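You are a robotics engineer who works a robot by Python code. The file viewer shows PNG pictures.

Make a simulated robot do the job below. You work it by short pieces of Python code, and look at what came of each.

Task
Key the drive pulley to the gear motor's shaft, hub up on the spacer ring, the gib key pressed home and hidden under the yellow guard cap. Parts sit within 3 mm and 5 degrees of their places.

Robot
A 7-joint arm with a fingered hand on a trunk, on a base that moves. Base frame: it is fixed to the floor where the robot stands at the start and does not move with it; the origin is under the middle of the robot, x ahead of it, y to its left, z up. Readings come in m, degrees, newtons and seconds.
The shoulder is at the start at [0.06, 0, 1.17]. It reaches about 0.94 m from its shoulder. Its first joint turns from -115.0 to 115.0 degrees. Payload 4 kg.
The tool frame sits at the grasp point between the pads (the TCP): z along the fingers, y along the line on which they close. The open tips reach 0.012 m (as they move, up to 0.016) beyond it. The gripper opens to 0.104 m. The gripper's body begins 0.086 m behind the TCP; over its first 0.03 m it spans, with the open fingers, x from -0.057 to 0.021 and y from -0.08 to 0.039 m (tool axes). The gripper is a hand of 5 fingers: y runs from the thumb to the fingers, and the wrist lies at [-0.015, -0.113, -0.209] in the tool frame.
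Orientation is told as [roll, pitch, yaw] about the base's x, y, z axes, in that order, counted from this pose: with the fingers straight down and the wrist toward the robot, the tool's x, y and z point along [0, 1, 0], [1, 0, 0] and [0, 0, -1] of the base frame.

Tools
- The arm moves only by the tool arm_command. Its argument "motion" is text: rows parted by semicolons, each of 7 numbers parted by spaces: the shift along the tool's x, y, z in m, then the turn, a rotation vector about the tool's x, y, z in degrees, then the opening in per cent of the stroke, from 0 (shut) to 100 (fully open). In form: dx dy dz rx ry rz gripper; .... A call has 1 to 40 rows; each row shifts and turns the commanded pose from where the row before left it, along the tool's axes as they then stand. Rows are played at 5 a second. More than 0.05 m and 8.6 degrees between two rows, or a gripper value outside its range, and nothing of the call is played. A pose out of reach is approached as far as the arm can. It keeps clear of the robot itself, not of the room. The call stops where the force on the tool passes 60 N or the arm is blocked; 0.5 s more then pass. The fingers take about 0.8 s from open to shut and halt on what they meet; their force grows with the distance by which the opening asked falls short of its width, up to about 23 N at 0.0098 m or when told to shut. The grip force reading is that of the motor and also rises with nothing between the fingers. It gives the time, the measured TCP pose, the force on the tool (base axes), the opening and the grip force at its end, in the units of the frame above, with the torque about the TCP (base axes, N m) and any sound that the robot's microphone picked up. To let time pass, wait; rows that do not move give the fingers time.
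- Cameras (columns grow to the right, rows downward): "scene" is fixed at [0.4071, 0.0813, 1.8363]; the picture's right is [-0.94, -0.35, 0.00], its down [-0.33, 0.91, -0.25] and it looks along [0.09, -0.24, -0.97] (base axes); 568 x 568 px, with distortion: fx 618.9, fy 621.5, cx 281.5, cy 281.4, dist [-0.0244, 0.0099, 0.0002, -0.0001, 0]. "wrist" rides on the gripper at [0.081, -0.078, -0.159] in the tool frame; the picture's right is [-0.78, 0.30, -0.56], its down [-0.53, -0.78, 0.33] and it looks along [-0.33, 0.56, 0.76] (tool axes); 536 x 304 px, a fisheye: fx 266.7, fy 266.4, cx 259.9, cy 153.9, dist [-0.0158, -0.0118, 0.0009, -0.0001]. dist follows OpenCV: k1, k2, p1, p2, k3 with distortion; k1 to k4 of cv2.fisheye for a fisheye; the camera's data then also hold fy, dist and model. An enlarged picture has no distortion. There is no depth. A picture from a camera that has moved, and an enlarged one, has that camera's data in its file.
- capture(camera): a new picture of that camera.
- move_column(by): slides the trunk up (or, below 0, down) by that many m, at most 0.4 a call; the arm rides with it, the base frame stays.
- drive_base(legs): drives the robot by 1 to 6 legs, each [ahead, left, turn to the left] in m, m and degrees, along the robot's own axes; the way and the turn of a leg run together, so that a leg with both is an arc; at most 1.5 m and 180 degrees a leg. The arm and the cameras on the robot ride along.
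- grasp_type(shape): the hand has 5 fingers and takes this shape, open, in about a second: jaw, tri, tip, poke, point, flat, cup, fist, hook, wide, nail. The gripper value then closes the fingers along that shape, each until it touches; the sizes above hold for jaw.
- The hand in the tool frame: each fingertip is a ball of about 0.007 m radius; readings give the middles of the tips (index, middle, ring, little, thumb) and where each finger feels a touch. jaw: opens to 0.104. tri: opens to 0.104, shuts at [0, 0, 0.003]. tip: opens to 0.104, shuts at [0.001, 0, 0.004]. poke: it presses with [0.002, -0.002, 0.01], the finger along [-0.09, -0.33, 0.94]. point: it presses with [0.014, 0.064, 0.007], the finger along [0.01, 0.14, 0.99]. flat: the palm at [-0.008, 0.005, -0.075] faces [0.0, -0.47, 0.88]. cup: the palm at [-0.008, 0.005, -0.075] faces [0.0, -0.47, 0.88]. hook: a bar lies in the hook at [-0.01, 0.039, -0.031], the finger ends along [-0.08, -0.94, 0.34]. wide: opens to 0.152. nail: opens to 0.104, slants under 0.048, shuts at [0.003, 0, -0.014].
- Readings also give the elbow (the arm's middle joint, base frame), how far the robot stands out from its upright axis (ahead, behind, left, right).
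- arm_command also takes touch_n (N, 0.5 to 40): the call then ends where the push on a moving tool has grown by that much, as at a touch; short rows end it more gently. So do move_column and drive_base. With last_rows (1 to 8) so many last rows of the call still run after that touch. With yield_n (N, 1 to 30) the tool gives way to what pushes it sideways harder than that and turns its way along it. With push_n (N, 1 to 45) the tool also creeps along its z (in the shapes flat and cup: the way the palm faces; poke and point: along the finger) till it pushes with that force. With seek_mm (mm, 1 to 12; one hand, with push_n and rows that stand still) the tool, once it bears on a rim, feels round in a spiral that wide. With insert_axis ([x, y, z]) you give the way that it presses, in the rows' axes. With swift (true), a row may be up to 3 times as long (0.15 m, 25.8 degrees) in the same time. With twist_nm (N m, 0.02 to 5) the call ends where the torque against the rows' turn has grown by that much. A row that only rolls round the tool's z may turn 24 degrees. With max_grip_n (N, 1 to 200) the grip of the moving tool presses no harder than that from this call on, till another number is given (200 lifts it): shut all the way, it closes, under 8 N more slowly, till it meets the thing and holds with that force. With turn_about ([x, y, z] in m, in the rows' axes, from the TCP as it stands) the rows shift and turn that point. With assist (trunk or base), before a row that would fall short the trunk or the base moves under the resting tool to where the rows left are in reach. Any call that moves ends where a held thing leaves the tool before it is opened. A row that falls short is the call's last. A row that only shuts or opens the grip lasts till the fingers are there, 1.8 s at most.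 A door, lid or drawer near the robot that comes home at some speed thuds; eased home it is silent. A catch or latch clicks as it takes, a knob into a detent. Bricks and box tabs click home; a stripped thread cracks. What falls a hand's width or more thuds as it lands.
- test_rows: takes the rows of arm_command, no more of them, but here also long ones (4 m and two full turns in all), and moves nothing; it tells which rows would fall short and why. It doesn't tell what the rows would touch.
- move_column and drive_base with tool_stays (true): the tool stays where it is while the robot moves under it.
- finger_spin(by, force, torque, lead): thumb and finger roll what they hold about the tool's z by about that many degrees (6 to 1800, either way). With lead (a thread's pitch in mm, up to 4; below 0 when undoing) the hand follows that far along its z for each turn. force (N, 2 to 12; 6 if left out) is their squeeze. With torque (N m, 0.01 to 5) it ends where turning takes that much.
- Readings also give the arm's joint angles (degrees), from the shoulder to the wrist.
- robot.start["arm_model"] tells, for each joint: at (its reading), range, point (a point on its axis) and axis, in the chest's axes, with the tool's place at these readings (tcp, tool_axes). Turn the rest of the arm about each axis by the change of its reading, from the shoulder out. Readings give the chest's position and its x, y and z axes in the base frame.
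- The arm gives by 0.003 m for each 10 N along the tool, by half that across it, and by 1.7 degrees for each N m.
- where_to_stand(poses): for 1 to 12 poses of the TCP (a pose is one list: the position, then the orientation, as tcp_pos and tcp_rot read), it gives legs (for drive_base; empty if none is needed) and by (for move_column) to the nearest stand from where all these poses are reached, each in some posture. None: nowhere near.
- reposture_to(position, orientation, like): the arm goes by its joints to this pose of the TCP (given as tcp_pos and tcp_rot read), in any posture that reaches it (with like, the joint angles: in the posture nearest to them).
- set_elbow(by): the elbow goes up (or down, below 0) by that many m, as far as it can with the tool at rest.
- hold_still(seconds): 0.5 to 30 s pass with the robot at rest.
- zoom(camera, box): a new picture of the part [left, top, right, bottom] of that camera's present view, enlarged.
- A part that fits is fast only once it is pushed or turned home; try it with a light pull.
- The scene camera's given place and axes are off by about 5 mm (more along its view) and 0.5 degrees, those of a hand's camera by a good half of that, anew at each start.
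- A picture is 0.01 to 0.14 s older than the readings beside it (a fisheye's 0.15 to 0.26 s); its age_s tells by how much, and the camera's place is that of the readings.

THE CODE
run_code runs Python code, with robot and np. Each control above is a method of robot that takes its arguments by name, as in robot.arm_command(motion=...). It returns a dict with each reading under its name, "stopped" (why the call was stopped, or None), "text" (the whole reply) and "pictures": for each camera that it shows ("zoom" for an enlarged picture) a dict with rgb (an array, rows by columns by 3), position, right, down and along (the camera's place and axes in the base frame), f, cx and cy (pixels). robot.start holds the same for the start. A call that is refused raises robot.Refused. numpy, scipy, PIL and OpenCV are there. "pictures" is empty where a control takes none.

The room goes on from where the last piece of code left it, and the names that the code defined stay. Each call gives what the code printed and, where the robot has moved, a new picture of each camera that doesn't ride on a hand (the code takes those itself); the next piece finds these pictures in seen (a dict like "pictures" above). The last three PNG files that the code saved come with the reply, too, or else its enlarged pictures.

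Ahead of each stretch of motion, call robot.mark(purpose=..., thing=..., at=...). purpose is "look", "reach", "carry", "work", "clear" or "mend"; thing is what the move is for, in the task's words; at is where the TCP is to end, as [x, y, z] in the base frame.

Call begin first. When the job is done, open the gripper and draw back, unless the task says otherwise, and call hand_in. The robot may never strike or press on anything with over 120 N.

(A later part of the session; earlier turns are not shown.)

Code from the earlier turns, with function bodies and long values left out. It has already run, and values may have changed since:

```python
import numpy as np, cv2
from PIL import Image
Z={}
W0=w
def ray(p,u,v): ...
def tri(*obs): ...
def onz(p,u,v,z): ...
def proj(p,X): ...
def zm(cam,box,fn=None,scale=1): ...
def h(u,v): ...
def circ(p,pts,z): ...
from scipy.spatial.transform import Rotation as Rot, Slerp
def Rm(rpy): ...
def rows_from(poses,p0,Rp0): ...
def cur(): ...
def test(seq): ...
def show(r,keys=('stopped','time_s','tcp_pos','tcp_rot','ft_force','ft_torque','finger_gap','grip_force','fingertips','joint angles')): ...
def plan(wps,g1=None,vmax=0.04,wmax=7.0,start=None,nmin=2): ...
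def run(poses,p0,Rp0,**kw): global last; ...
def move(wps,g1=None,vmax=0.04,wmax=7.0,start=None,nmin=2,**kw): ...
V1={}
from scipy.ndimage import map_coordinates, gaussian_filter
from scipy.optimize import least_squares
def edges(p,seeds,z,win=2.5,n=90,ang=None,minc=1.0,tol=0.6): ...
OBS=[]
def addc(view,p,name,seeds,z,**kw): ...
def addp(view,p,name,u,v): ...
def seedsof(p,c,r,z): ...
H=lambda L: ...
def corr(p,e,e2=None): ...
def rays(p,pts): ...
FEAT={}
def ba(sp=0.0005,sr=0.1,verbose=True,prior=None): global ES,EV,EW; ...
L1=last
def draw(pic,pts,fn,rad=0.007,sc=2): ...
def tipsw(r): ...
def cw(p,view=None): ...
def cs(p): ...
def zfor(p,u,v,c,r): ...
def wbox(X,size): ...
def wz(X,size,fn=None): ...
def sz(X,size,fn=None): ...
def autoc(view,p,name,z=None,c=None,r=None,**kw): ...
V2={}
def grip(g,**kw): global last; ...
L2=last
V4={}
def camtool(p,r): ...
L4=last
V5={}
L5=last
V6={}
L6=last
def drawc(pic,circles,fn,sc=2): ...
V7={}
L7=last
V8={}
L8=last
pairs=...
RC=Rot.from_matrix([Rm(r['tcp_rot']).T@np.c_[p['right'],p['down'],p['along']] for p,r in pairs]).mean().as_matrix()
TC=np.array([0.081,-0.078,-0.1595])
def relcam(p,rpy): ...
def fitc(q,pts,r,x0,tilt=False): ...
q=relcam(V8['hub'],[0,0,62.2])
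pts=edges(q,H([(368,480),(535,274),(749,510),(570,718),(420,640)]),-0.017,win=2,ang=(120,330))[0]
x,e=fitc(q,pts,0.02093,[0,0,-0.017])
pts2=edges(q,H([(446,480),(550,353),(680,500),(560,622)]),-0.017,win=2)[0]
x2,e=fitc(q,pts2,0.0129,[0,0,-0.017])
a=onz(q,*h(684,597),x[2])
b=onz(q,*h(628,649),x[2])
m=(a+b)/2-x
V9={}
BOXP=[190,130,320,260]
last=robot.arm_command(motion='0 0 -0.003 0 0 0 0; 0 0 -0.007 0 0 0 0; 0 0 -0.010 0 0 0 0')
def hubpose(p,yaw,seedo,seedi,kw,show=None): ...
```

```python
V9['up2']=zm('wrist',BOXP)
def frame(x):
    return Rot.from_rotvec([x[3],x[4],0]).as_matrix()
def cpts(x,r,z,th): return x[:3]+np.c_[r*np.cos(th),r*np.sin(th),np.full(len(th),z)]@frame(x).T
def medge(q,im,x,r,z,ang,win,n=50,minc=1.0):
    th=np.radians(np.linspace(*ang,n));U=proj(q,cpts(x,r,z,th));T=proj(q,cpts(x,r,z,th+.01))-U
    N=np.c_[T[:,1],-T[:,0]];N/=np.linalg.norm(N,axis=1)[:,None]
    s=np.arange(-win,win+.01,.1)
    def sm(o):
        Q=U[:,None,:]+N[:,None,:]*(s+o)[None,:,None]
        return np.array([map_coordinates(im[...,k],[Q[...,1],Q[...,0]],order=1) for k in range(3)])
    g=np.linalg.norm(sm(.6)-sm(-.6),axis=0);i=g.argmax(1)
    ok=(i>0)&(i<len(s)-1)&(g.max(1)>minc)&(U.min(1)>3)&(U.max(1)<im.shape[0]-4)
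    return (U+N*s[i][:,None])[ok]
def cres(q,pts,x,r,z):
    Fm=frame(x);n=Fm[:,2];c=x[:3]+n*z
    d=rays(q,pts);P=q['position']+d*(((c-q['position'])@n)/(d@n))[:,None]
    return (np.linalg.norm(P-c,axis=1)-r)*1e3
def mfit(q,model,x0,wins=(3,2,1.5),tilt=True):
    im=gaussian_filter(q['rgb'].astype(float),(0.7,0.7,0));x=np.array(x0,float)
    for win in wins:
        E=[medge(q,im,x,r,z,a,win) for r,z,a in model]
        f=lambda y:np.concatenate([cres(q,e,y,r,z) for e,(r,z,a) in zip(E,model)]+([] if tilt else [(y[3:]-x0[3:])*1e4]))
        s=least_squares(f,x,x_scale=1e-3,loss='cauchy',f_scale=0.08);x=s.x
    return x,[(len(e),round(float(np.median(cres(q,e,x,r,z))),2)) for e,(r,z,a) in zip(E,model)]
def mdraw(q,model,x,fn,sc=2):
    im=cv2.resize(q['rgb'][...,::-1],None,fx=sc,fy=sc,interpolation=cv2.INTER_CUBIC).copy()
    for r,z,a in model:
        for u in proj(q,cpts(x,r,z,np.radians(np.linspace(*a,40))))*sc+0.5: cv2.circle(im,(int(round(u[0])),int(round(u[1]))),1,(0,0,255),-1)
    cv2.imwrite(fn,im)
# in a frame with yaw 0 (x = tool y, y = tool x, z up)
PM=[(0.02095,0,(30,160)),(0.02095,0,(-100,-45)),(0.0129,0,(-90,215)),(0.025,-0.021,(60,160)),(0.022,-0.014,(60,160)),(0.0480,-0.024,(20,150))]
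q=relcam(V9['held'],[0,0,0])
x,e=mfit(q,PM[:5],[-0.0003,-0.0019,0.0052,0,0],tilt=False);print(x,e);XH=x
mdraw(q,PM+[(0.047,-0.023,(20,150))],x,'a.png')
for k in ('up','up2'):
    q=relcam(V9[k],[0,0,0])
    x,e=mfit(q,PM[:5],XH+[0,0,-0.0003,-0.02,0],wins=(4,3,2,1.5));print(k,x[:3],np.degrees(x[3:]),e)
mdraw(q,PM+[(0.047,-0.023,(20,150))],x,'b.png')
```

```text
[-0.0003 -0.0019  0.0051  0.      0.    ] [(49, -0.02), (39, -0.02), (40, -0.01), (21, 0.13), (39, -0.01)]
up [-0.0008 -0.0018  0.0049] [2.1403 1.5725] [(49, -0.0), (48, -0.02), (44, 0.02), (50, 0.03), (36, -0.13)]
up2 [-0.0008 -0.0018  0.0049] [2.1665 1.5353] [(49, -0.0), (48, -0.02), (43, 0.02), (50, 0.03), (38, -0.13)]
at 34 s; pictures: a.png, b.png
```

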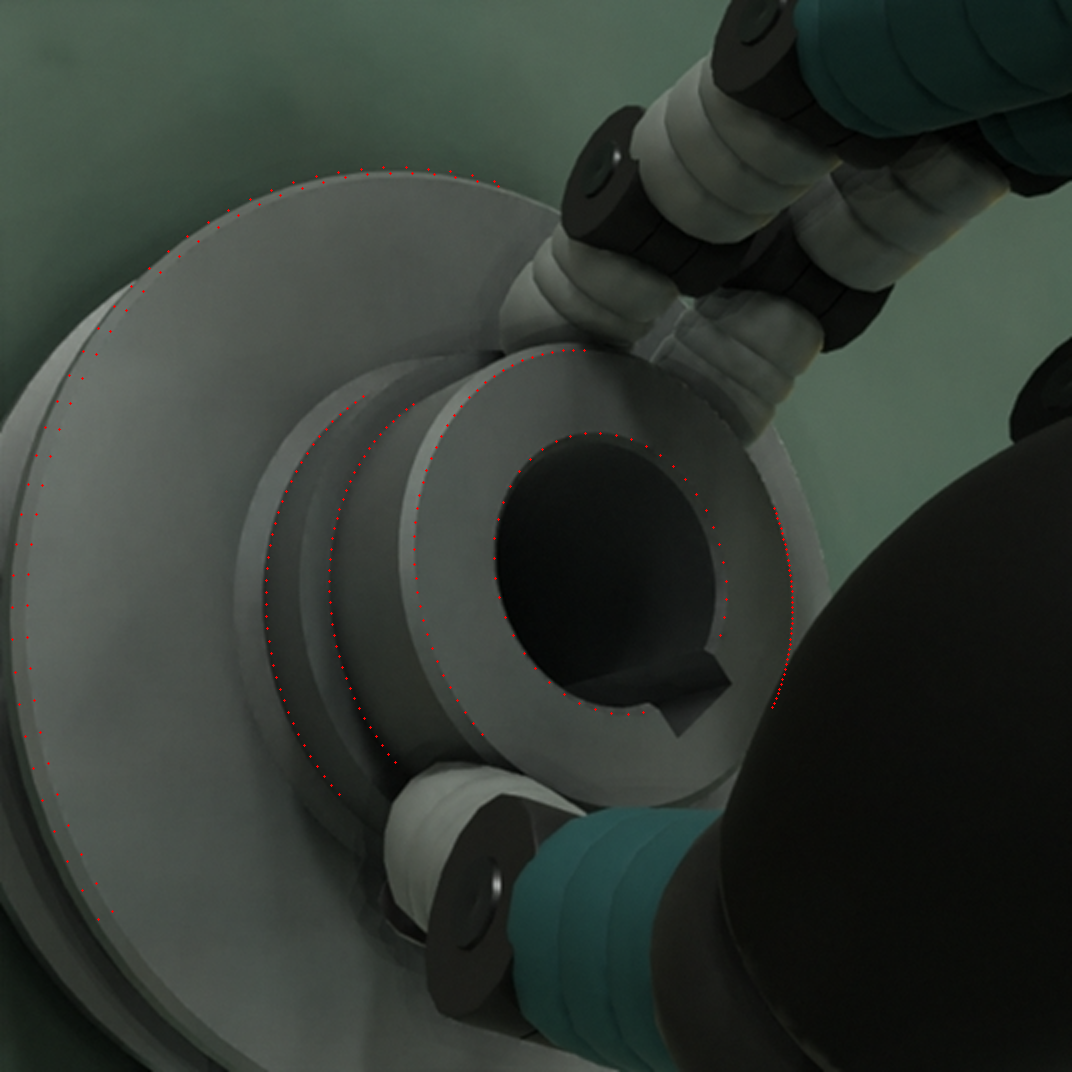

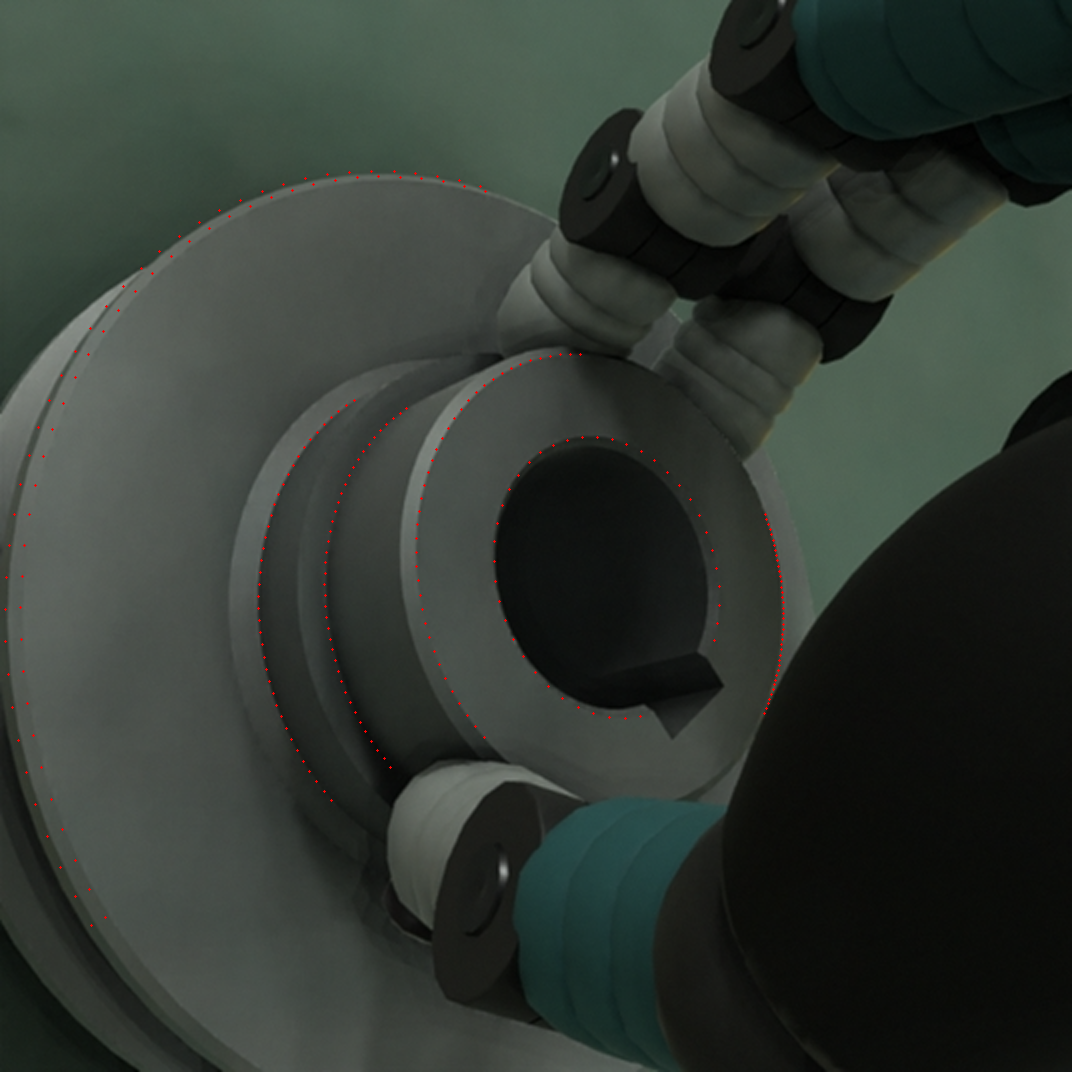

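```python
def kwang(q,x,kw):
    Fm=frame(x);n=Fm[:,2];P=[]
    for u in kw:
        o,d=ray(q,*h(*u));P.append(Fm.T@(o+d*((x[:3]-o)@n)/(d@n)-x[:3]))
    m=(P[0]+P[1])/2;return np.degrees(np.arctan2(m[1],m[0])),np.linalg.norm(m),np.linalg.norm(P[0]-P[1])
print(kwang(relcam(V9['held'],[0,0,0]),XH,[(732,684),(679,738)]))
ka=kwang(q,x,[(724,686),(673,740)]);print(ka)
SK=178.8
def handfor(x,ka,centre):
    Rp=frame(x)@Rot.from_euler('z',ka,degrees=True).as_matrix()
    Rh=Rot.from_euler('z',SK,degrees=True).as_matrix()@Rp.T
    return np.array(centre)-Rh@x[:3],Rot.from_matrix(Rh).as_euler('xyz',degrees=True)
XU=x
pe,re=handfor(x,ka[0],[0.6327,-0.1375,1.028+0.045+0.010]);print(pe,re)
pl=plan([((0.545,0.018,1.035),[0,0,32]),((0.592,-0.068,1.086),[re[0]/2,re[1]/2,-20]),(pe,re)],vmax=0.025,wmax=6.5)
print(len(pl[0]),robot.test_rows(motion=rows_from(*pl))['text'])
```

```text
(np.float64(-118.19784126434828), np.float64(0.015562581047808565), np.float64(0.008273916272650346))
(np.float64(-118.10227715341179), np.float64(0.015259128569028571), np.float64(0.008317366679871646))
[ 0.6345 -0.1376  1.0781] [ -2.167   -1.5349 -63.0687]
22 every row is in reach
fingertips at the last pose, as now bent (base frame): [[0.653, -0.155, 1.073], [0.638, -0.164, 1.074], [0.611, -0.142, 1.143], [0.6, -0.146, 1.149], [0.622, -0.114, 1.073]]
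at 34 s; pictures: scene
```

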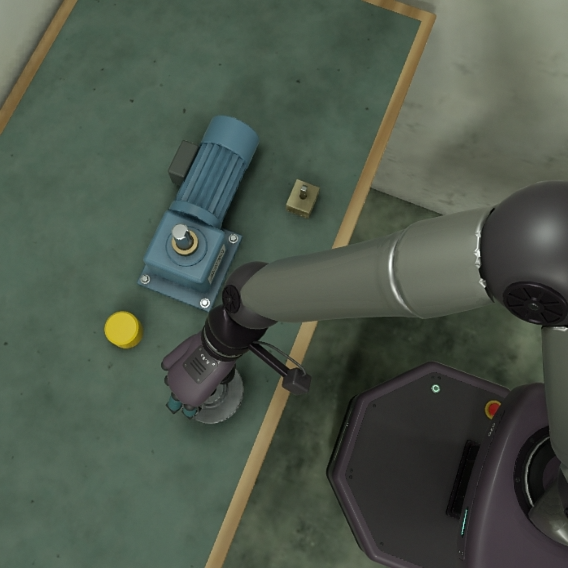

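```python
run(*pl)
V10={};L10=last
V10['held']=zm('wrist',BOXP,'a.png',2)
V10['wide']=zm('wrist',[100,80,324,304],'b.png',2)
V10['s']=sz([0.6327,-0.1375,1.03],130,'c.png')
```

```text
time_s: 39.3
tcp_pos: [0.6361, -0.1368, 1.0766]
tcp_rot: [-2.3, -1.5, -62.7]
ft_force: [0.6, 0.4, -9.5]
ft_torque: [-0.04, 0.0, 0.03]
finger_gap: 0.0315
grip_force: 22.8
shape: tri
fingertips: [[0.0088, 0.0241, 0.0043], [-0.0089, 0.0246, 0.0043], [-0.0246, -0.005, -0.0655], [-0.0376, -0.0062, -0.0716], [0.0003, -0.027, 0.0036]]
touch: [[0.0071, 0.0201, 0.0042], [-0.0069, 0.0207, 0.0046], -, -, [-0.0013, -0.0218, 0.0034]]
joint angles: [-34.0, 54.0, -65.3, 82.7, 22.3, 43.8, 41.7]
elbow: [0.2959, 0.1581, 1.3756]
joints allow a turn about the tool's z of: [80.0, -180.0]
trunk travel left (down, up): [-0.75, 0.24]
robot x, y, heading: [0.0001, -0.0005, -0.1]
stands out: [0.677, 0.276, 0.276, 0.276]
chest position: [0.0029, 0.0006, 1.1701]
chest axes: [[1.0, 0.0, -0.0027], [0.0, 1.0, -0.0007], [0.0027, 0.0007, 1.0]]
at 39 s; pictures: scene, a.png, b.png, c.png
```

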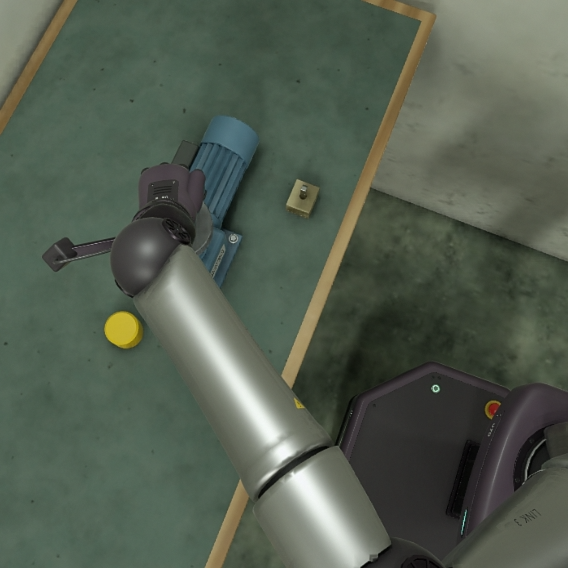

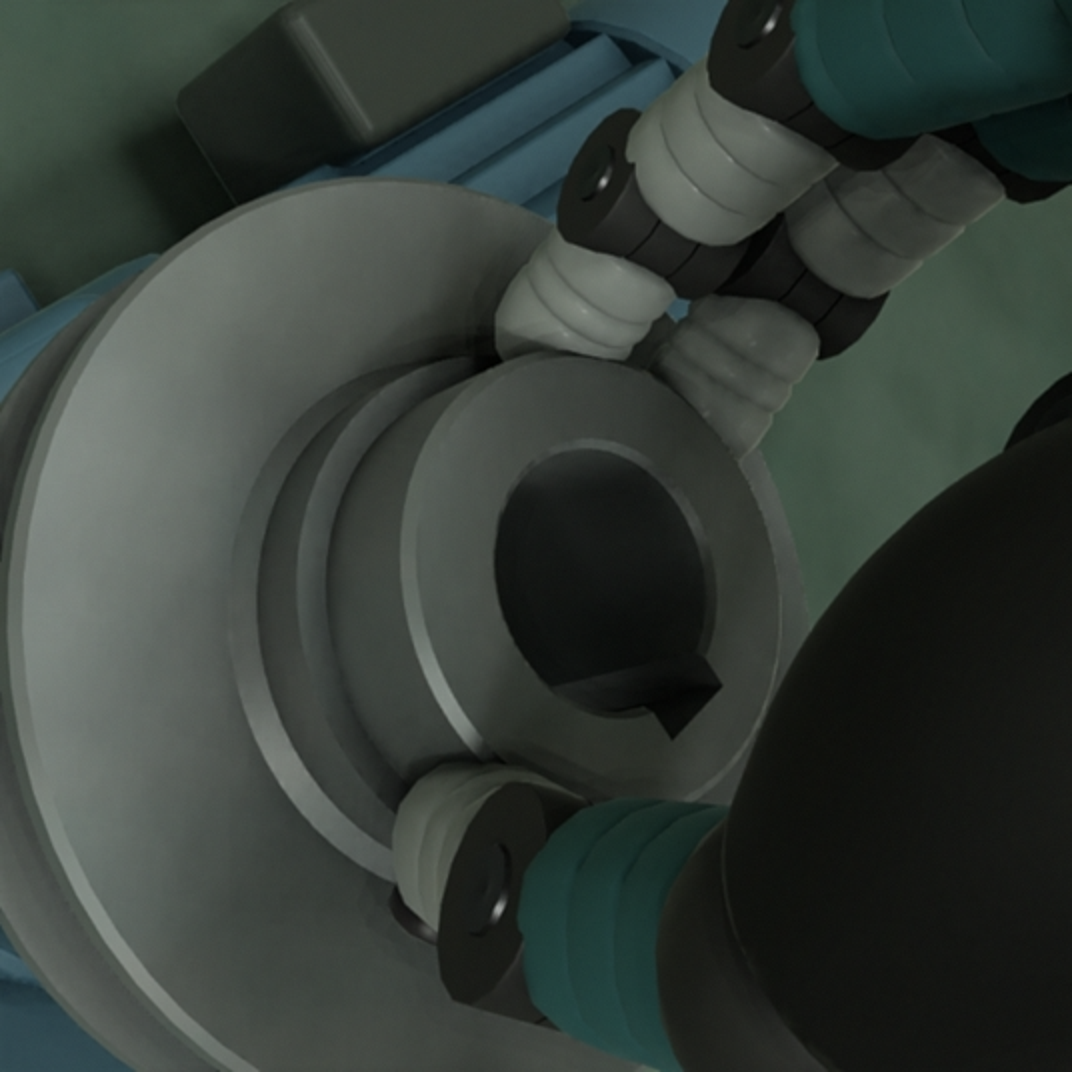

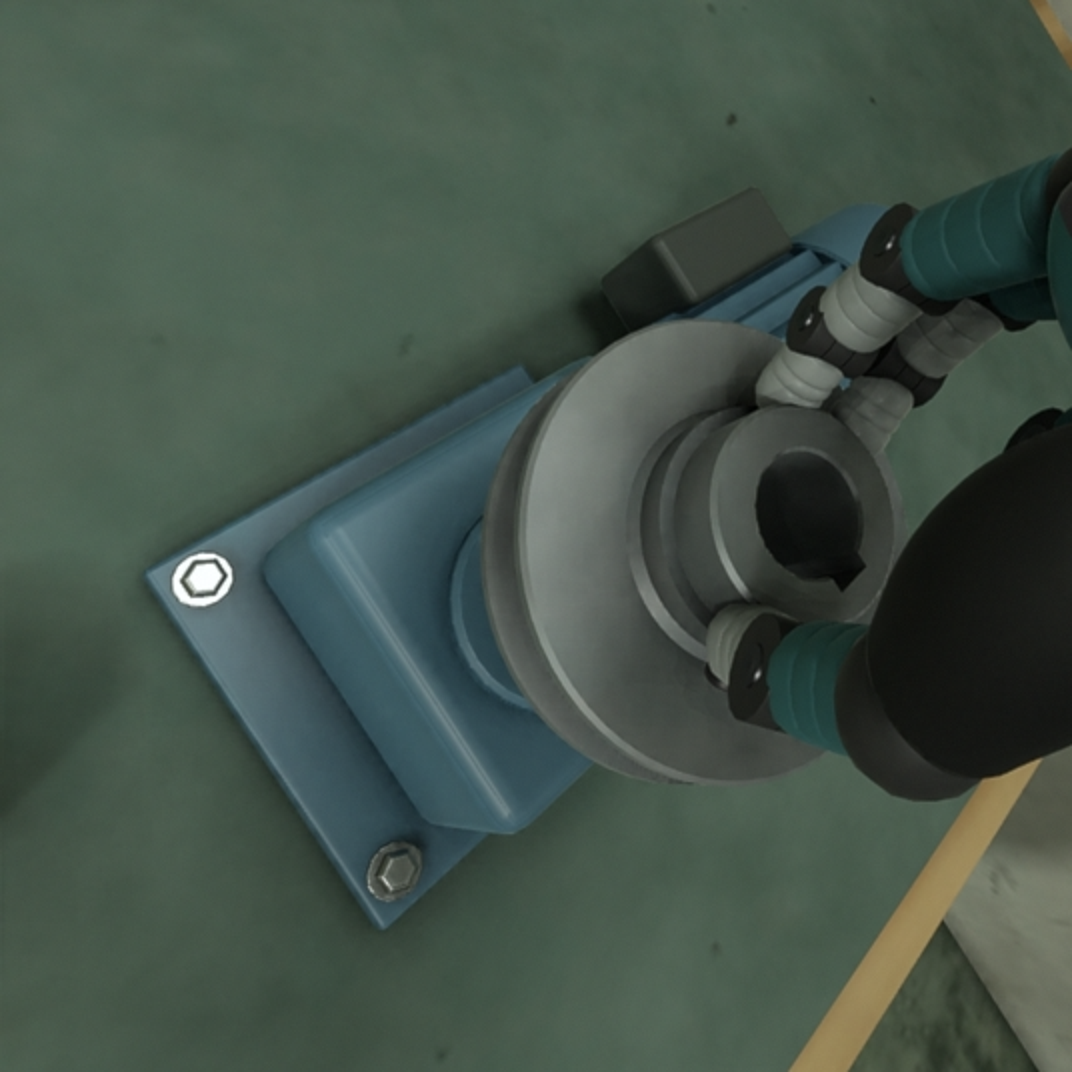

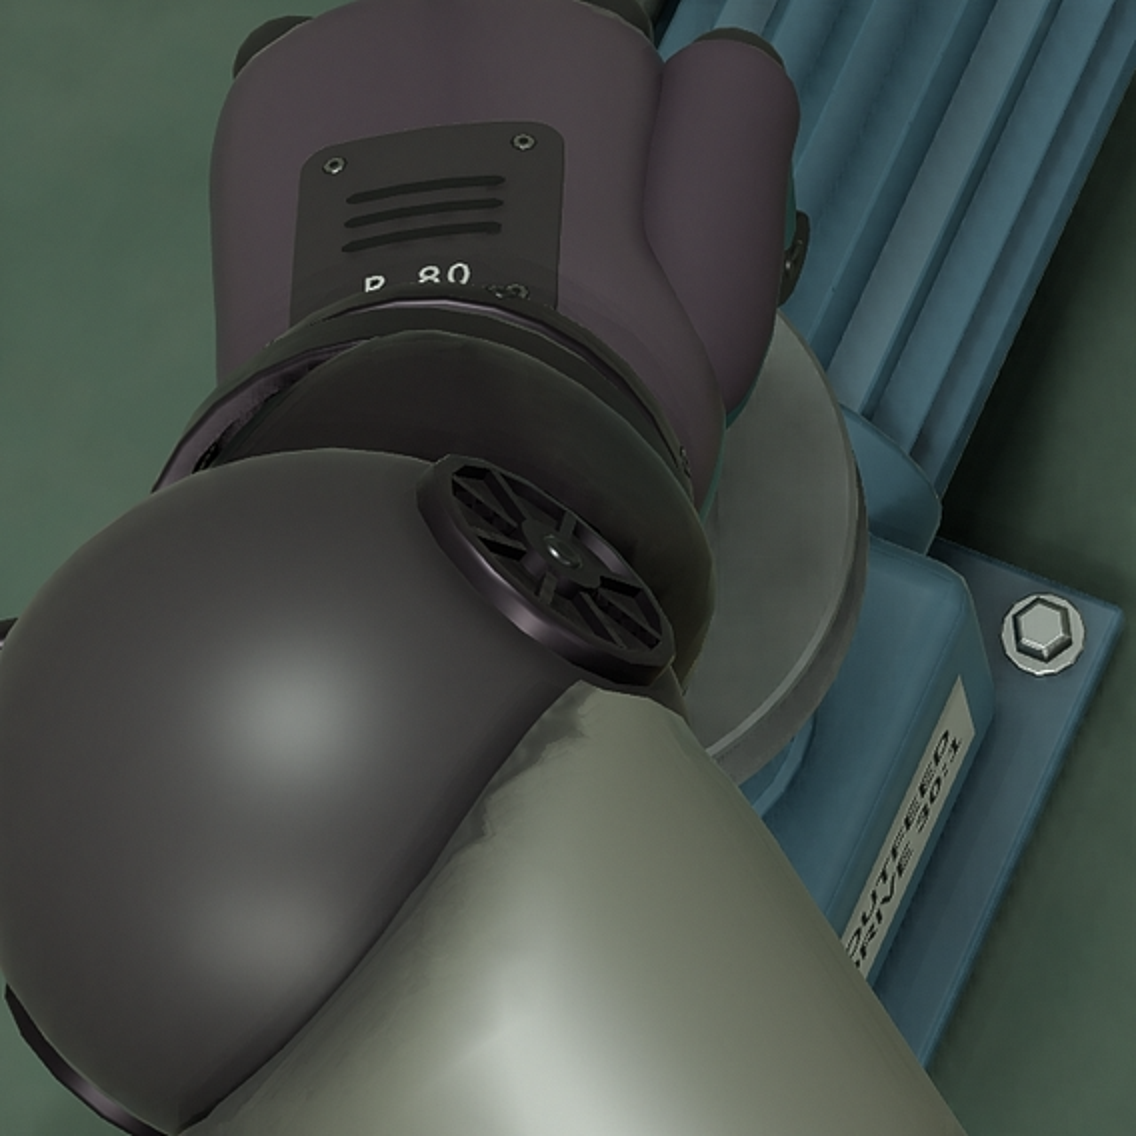

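```python
V10['bA']=wz([0.588,-0.0795,0.895],45,'a.png')
V10['bC']=wz([0.68,-0.082,0.895],45,'b.png')
V10['boss']=wz([0.64,-0.11,0.97],60,'c.png')
q=cw(V10['held'])
Rh=Rot.from_euler('xyz',L10['tcp_rot'],degrees=True).as_matrix()
xa,e=mfit(relcam(V10['held'],[0,0,0]),PM[:5],XU);print(xa[:3],np.degrees(xa[3:]),e)
print(kwang(relcam(V10['held'],[0,0,0]),xa,[(722,686),(674,740)]))
print('hub top by readings',np.array(L10['tcp_pos'])+Rh@xa[:3],Rh@frame(xa)[:,2])
print(camtool(V10['held'],L10))
```

```text
[-0.0006 -0.0022  0.0039] [2.7362 1.395 ] [(47, 0.02), (41, -0.05), (45, 0.03), (49, 0.11), (43, -0.12)]
(np.float64(-116.81667465202709), np.float64(0.015359129038546086), np.float64(0.008097060800138067))
hub top by readings [ 0.634  -0.1371  1.0806] [-0.0076 -0.0019  1.    ]
(array([ 0.0819, -0.0775, -0.1588]), array([-0.3356,  0.5559,  0.7605]))
at 39 s; pictures: a.png, b.png, c.png
```

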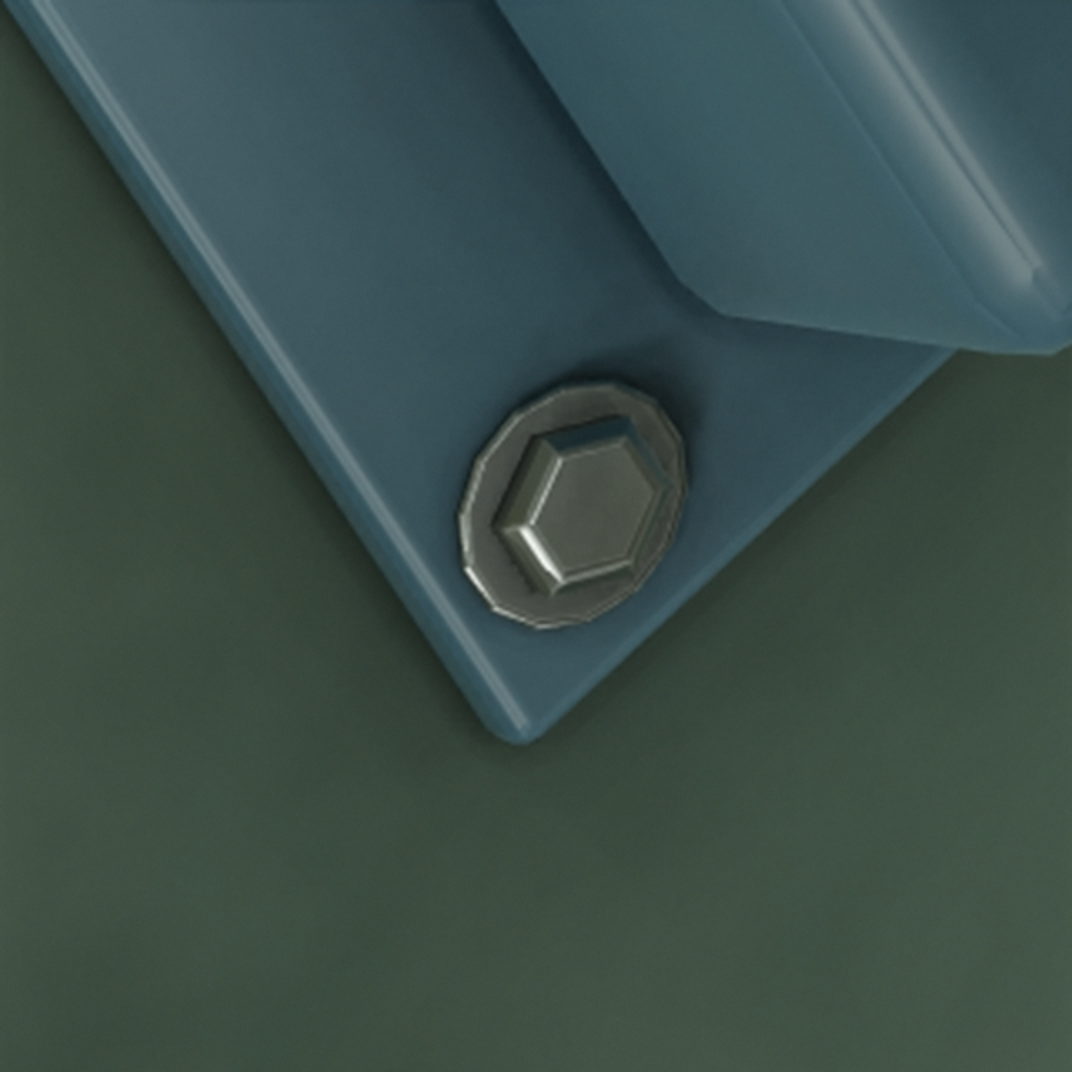

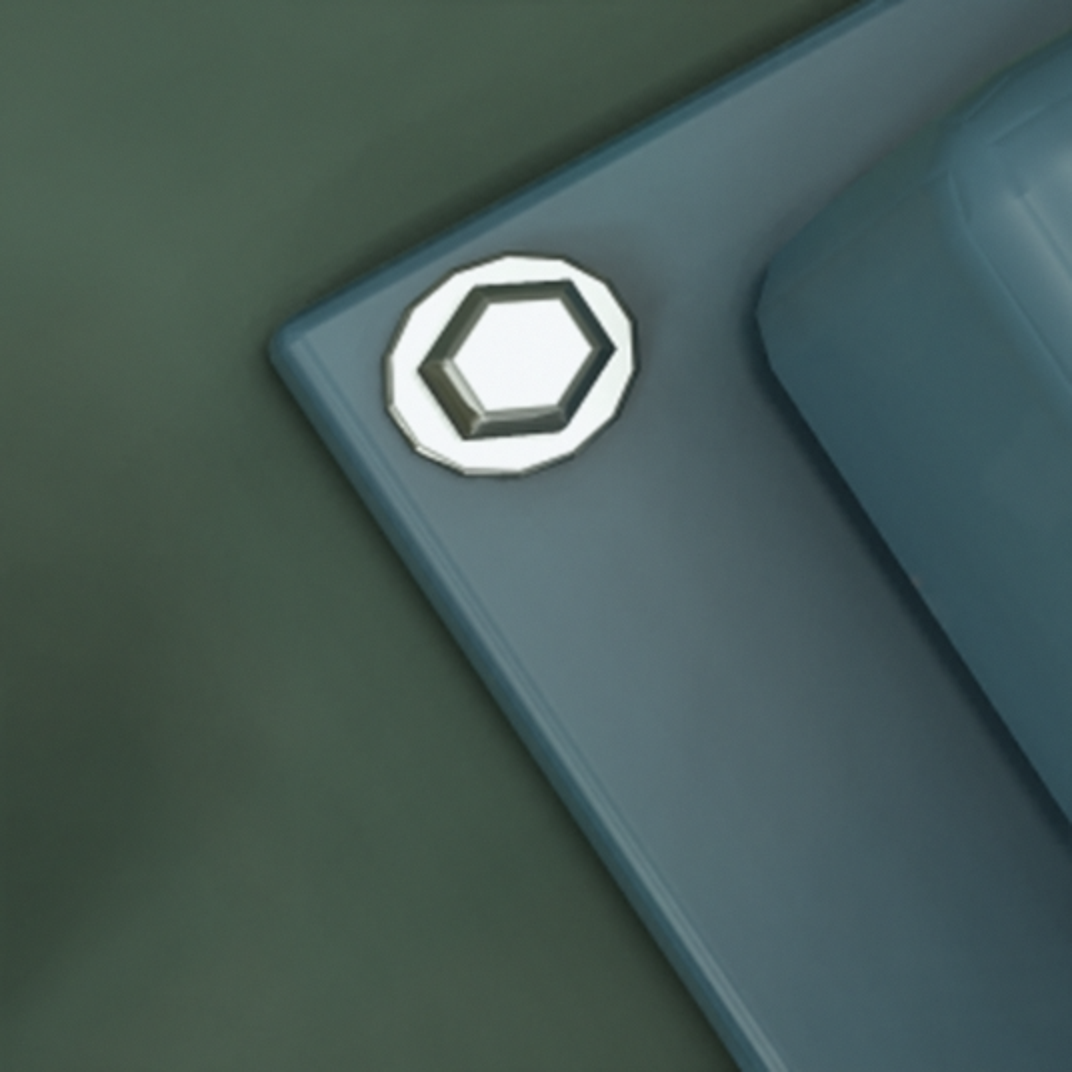

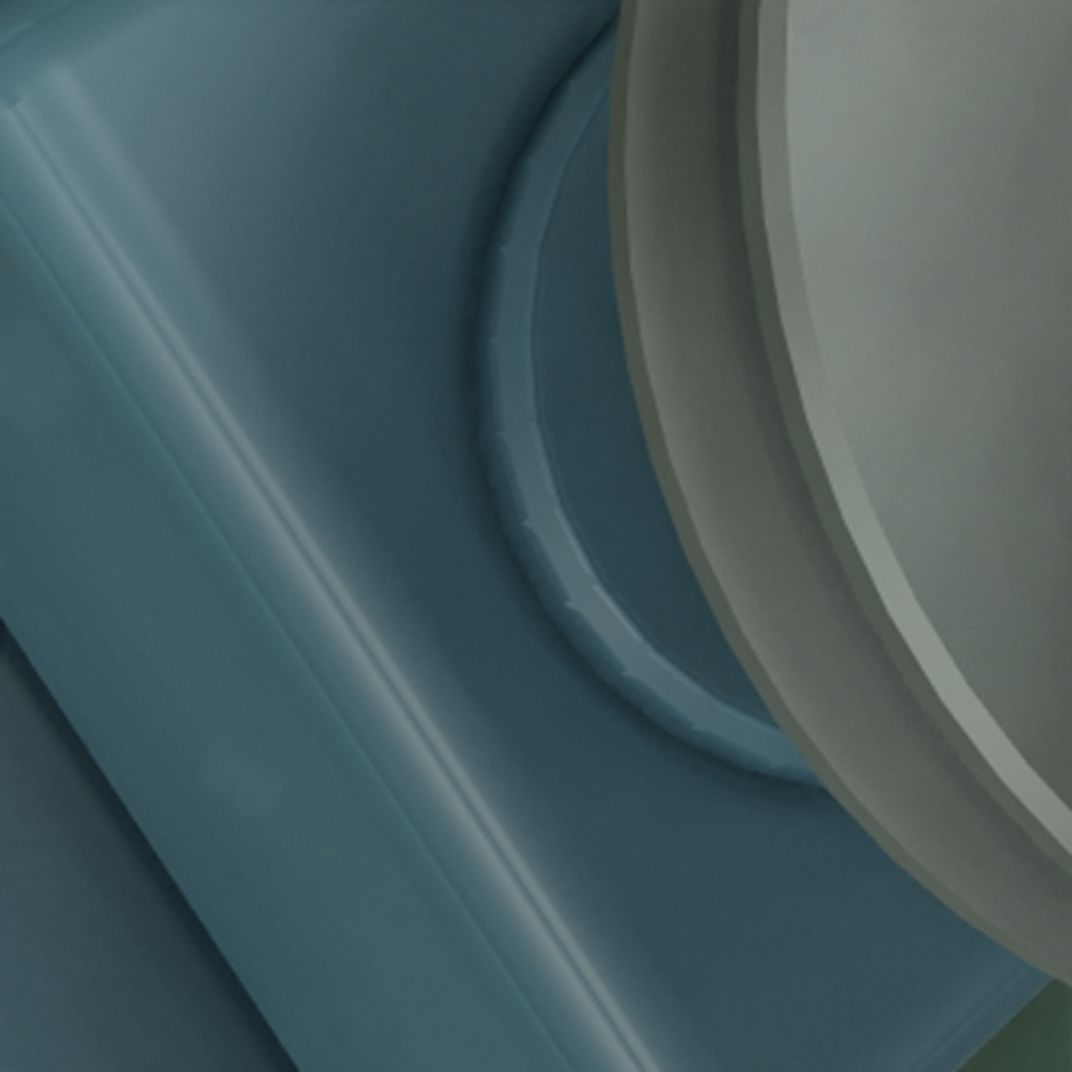

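```python
im=Z['motor']['rgb']
Image.fromarray(np.hstack([cv2.resize(im[490:570,315:395][:78,:78],None,fx=7,fy=7,interpolation=cv2.INTER_CUBIC),cv2.resize(im[380:458,32:110],None,fx=7,fy=7,interpolation=cv2.INTER_CUBIC)])).save('a.png')
Fs=FEAT['shafttop']
print(circ(cs(V8['ring']),H([(203,720),(660,1117),(1080,700),(700,297),(320,990),(960,1000),(960,420)]),0.968))
print(circ(cs(V8['ring']),H([(168,740),(1120,700),(700,271),(270,980),(1010,990),(985,400)]),0.966))
drawc(cw(V10['boss']),[[*Fs[:2],0.968,0.029],[*Fs[:2],0.966,0.031]],'b.png')
drawc(cw(V6['both'],'W6'),[[*Fs[:2],0.968,0.029],[*Fs[:2],0.966,0.031]],'c.png')
```

```text
(array([ 0.6322, -0.1374]), np.float64(0.028167687072352465), np.float64(0.0006694587096580697))
(array([ 0.6324, -0.1377]), np.float64(0.030442095248038935), np.float64(0.0006190227265686805))
at 39 s; pictures: a.png, b.png, c.png
```

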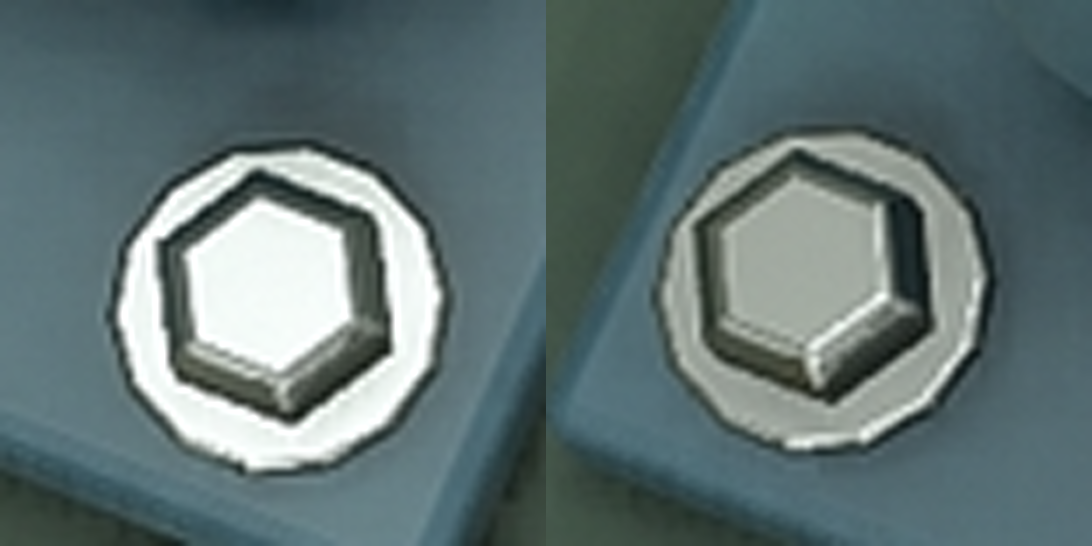

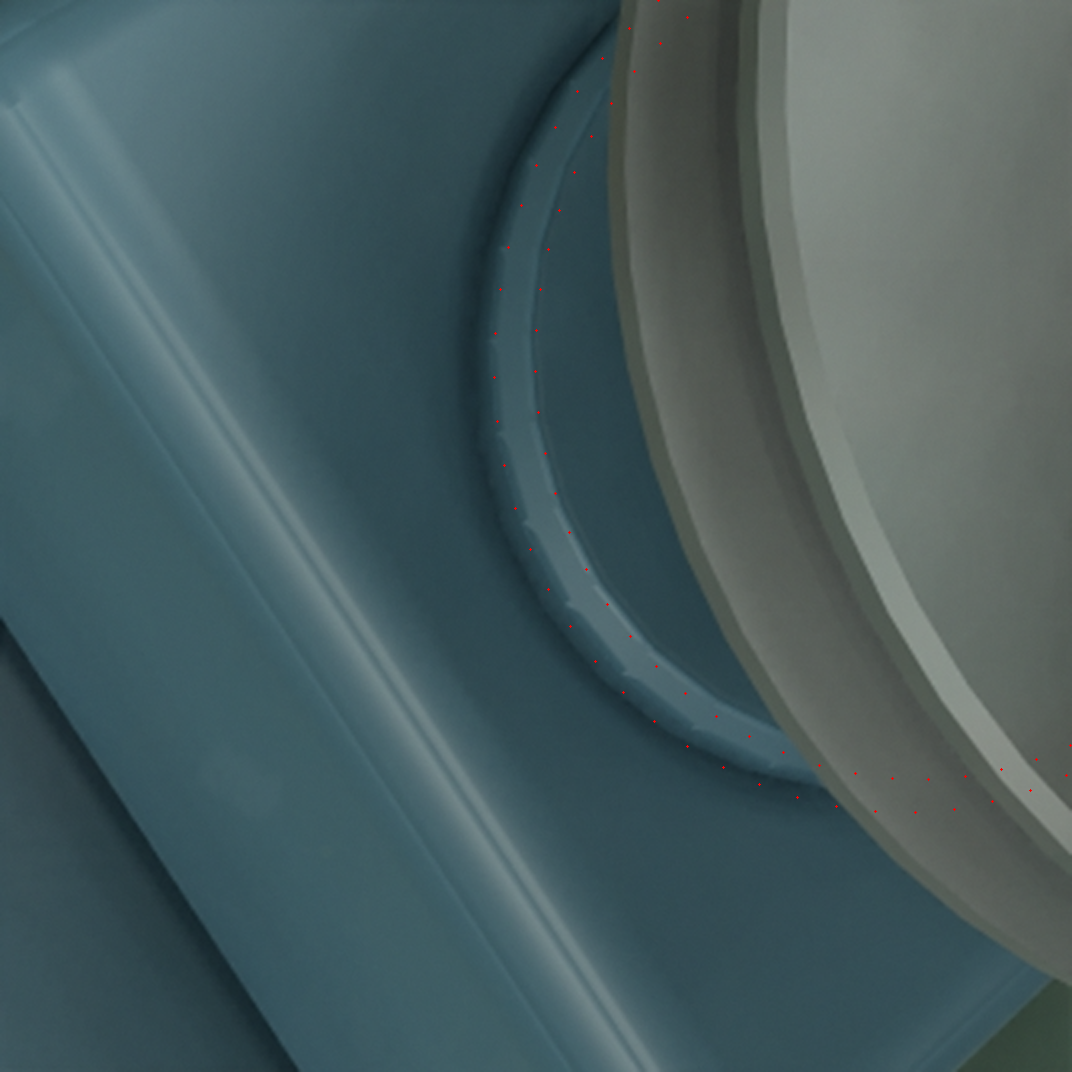

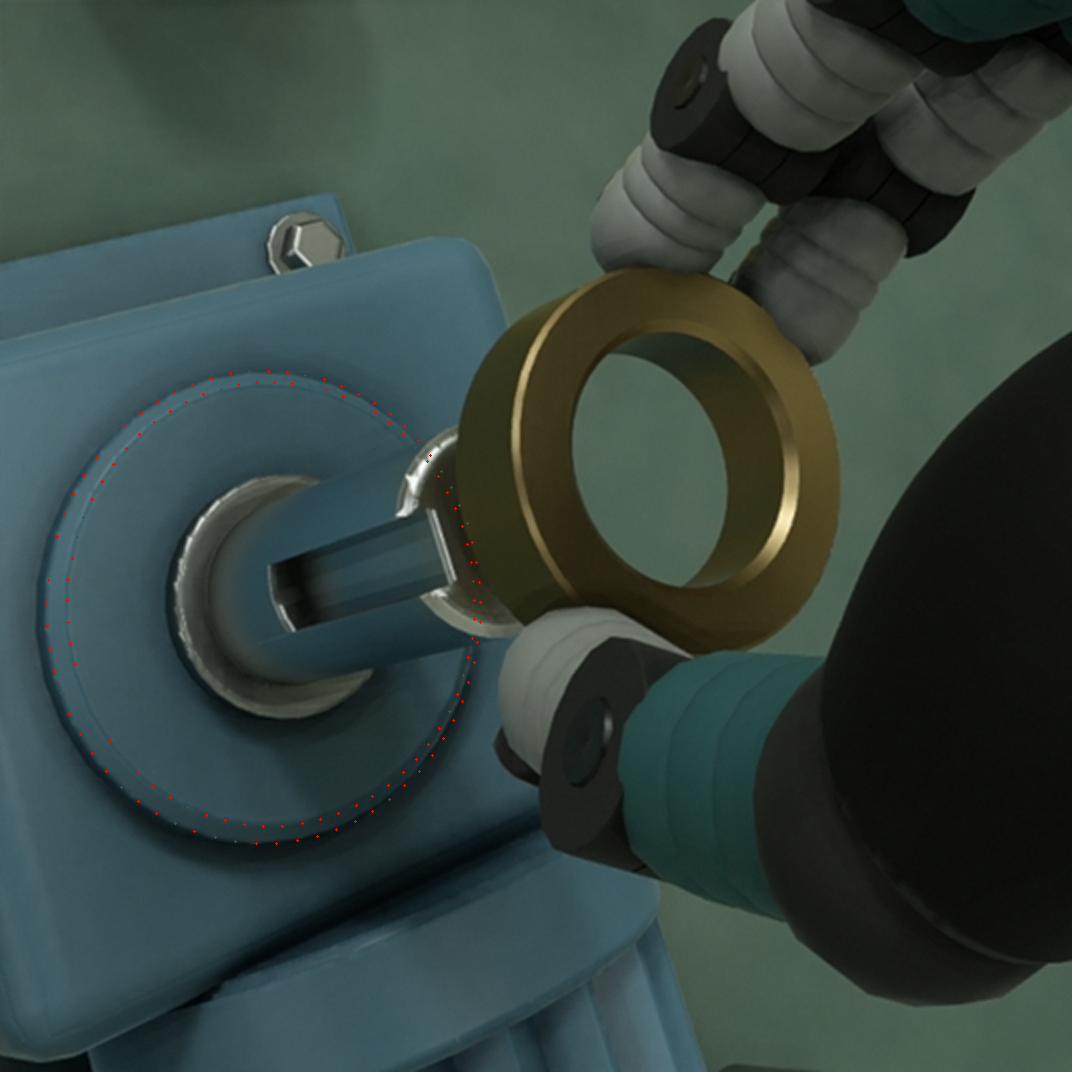

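```python
OBS[:]=[o for o in OBS if not(o[3]=='boltA' and o[1]=='S') and o[3]!='boltB']
addp('S',Z['motor'],'boltA',353.1,530.3);addp('W10',V10['bA'],'boltA',*h(595,508))
addp('S',Z['motor'],'boltC',68.3,417.6);addp('W10',V10['bC'],'boltC',*h(522,355));addp('W6',V6['both'],'boltC',*h(319,243))
FEAT['boss']=np.array([0.6327,-0.1375,0.968,0.0288])
def addm(view,p,name,ang,x=None,win=2.5,n=60):
    F=FEAT[name];q=cs(p) if view=='S' else cw(p,view)
    im=gaussian_filter(q['rgb'].astype(float),(0.7,0.7,0))
    pts=medge(q,im,np.r_[F[:3],0,0],F[3],0,ang,win,n,minc=0.7)
    e=cres(q,pts,np.r_[F[:3],0,0],F[3],0);print(view,name,len(pts),np.percentile(e,[10,50,90]).round(2))
    OBS.append(('c',view,p,name,pts[np.abs(e-np.median(e))<0.25]))
addm('S',V8['ring'],'boss',(-20,250),win=4)
addm('W6',V6['both'],'boss',(90,260),win=2)
OBS.append(('c','W10',V10['boss'],'boss',np.array(H([(609,88),(575,150),(545,230),(532,320),(536,410),(555,495),(597,583),(655,650),(715,697),(775,726)]))))
ba(sp=0.001,sr=0.15,prior=[('shafttop',2,1.028,0.001)])
q=cw(V10['held'],'W10')
PMb=[(r,z,(a[0]-63,a[1]-63)) for r,z,a in PM[:5]]
xb,e=mfit(q,PMb,[0.634,-0.137,1.081,0,0],wins=(8,5,3,2,1.5));print(xb[:3],np.degrees(xb[3:]),e)
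print(kwang(q,xb,[(722,686),(674,740)]))
mdraw(q,PMb+[(0.047,-0.023,(-60,120)),(0.048,-0.045,(0,120))],xb,'a.png')
mdraw(cs(V10['s']),[(0.047,-0.023,(100,280)),(0.048,-0.044,(100,280))],xb,'b.png')
```

```text
S boss 43 [-0.42 -0.12  0.13]
W6 boss 57 [-0.14  0.1   0.3 ]
S ringin 0.17; S hubtop 0.19; S borech 0.25; S captop 0.16; S shafttop 0.19; W1 ringin 0.23; W1 hubtop 0.27; W1 borech 0.21; W1 captop 0.34; W0 ringin 0.17; W0 hubtop 0.29; W0 borech 0.38; W0 captop 0.26; W0 boltA 1.41; S blk1 0.04; W0 blk1 0.09; S blk2 0.11; W0 blk2 0.26; S blk4 0.07; W0 blk4 0.16; S keyt2 0.07; W0 keyt2 0.16; S keyt1 0.07; W0 keyt1 0.16; S kwb1 0.35; W0 kwb1 0.41; S kwb2 0.33; W0 kwb2 0.26; S pk1 0.13; W0 pk1 0.18; S pk2 0.5; W0 pk2 0.71; W1 pk1 0.3; W1 pk2 0.2; W2 ringin 0.23; W2 pk1 0.08; W2 pk2 0.1; S kwt1 0.18; W0 kwt1 0.09; S kwt2 0.17; W0 kwt2 0.52; S ring2 0.23; W3 ring2 0.17; W4 ring2 0.2; S ring3 0.24; W6 ring3 0.43; W6 kwb1 0.45; W6 kwb2 0.7; W6 kwt1 0.55; W6 kwt2 1.29; S boltA 2.0; W10 boltA 0.26; S boltC 1.05; W10 boltC 0.16; W6 boltC 0.37; S boss 1.2; W6 boss 0.33; W10 boss 1.53; fix W1 [ 0.18 -0.49]; fix W1 [-0.77 -0.35]; fix W1 [0.79 0.68]; fix W0 [-0.45  0.67]; fix W0 [-0.71 -0.32]; fix W0 [-0.55 -0.06]; fix W0 [ 0.34 -0.19]; fix S [ 0.35 -0.2 ]; fix S [-0.01 -0.08]; fix S [-0.07 -0.52]; fix S [-0.21  0.29]; 
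cost 76.11524475277653
scene [-0.0018 -0.0012  0.0026] [ 0.0218  0.3933 -0.3164] wrist [-0.0006  0.0002  0.0025] [-0.0991 -0.2771  0.0354] [0.0007 0.0007 0.001 ]
W0 [ 0.0005  0.0001 -0.0011] [0.0497 0.0039 0.0533]
W1 [ 0.0004  0.0004 -0.0011] [-0.0326  0.0418 -0.0633]
W10 [-0.0003  0.0001  0.0025] [ 0.1546  0.0745 -0.0252]
W2 [-0.0001 -0.0001 -0.    ] [-0.0453  0.0172  0.0354]
W3 [0.0008 0.0001 0.0021] [ 0.013  -0.1423  0.0033]
W4 [-0.0002 -0.0004 -0.001 ] [-0.0055  0.1    -0.0167]
W6 [-0.0031 -0.      0.0002] [ 0.2568 -0.1346  0.0027]
ringin [ 0.5134 -0.1273  0.8939  0.0132] [0.0005 0.0004 0.0012]
hubtop [0.5271 0.0409 0.9276 0.0209] [0.0008 0.0006 0.0012]
borech [0.5271 0.0408 0.9277 0.0129] [0.0008 0.0006 0.0012]
captop [0.6865 0.0039 0.9199 0.0225] [0.0009 0.0007 0.0012]
shafttop [ 0.6328 -0.1375  1.028   0.0101] [0.0006 0.0006 0.001 ]
boltA [ 0.5876 -0.08    0.8965] [0.0008 0.0006 0.0015]
blk1 [ 0.5235 -0.3187  0.908 ] [0.0007 0.0007 0.0014]
blk2 [ 0.484  -0.3176  0.908 ] [0.0007 0.0007 0.0015]
blk4 [ 0.5247 -0.2712  0.908 ] [0.0006 0.0006 0.0014]
keyt2 [ 0.5005 -0.2909  0.939 ] [0.0006 0.0006 0.0013]
keyt1 [ 0.5083 -0.2911  0.9387] [0.0006 0.0006 0.0013]
kwb1 [ 0.6218 -0.1333  0.9913] [0.0007 0.0005 0.0011]
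kwb2 [ 0.6218 -0.1417  0.9915] [0.0007 0.0005 0.0011]
pk1 [0.539  0.0303 0.9277] [0.0008 0.0006 0.0012]
pk2 [0.5321 0.0257 0.9277] [0.0007 0.0006 0.0012]
kwt1 [ 0.6253 -0.1335  1.0274] [0.0007 0.0005 0.0011]
kwt2 [ 0.6251 -0.1417  1.0273] [0.0007 0.0005 0.0011]
ring2 [ 0.5169 -0.1172  0.8927  0.0133] [0.0006 0.0006 0.0022]
ring3 [ 0.6335 -0.1373  1.0653  0.0133] [0.0007 0.0005 0.0011]
boltC [ 0.6906 -0.0819  0.8995] [0.001  0.0007 0.0018]
boss [ 0.6327 -0.1374  0.9677  0.0286] [0.0007 0.0005 0.0013]
[ 0.6339 -0.1372  1.0822] [-0.1236 -0.5256] [(48, 0.01), (39, -0.04), (45, 0.03), (49, 0.23), (45, -0.07)]
(np.float64(-179.59337164431503), np.float64(0.015459499588202563), np.float64(0.008087115866838088))
at 39 s; pictures: a.png, b.png
```

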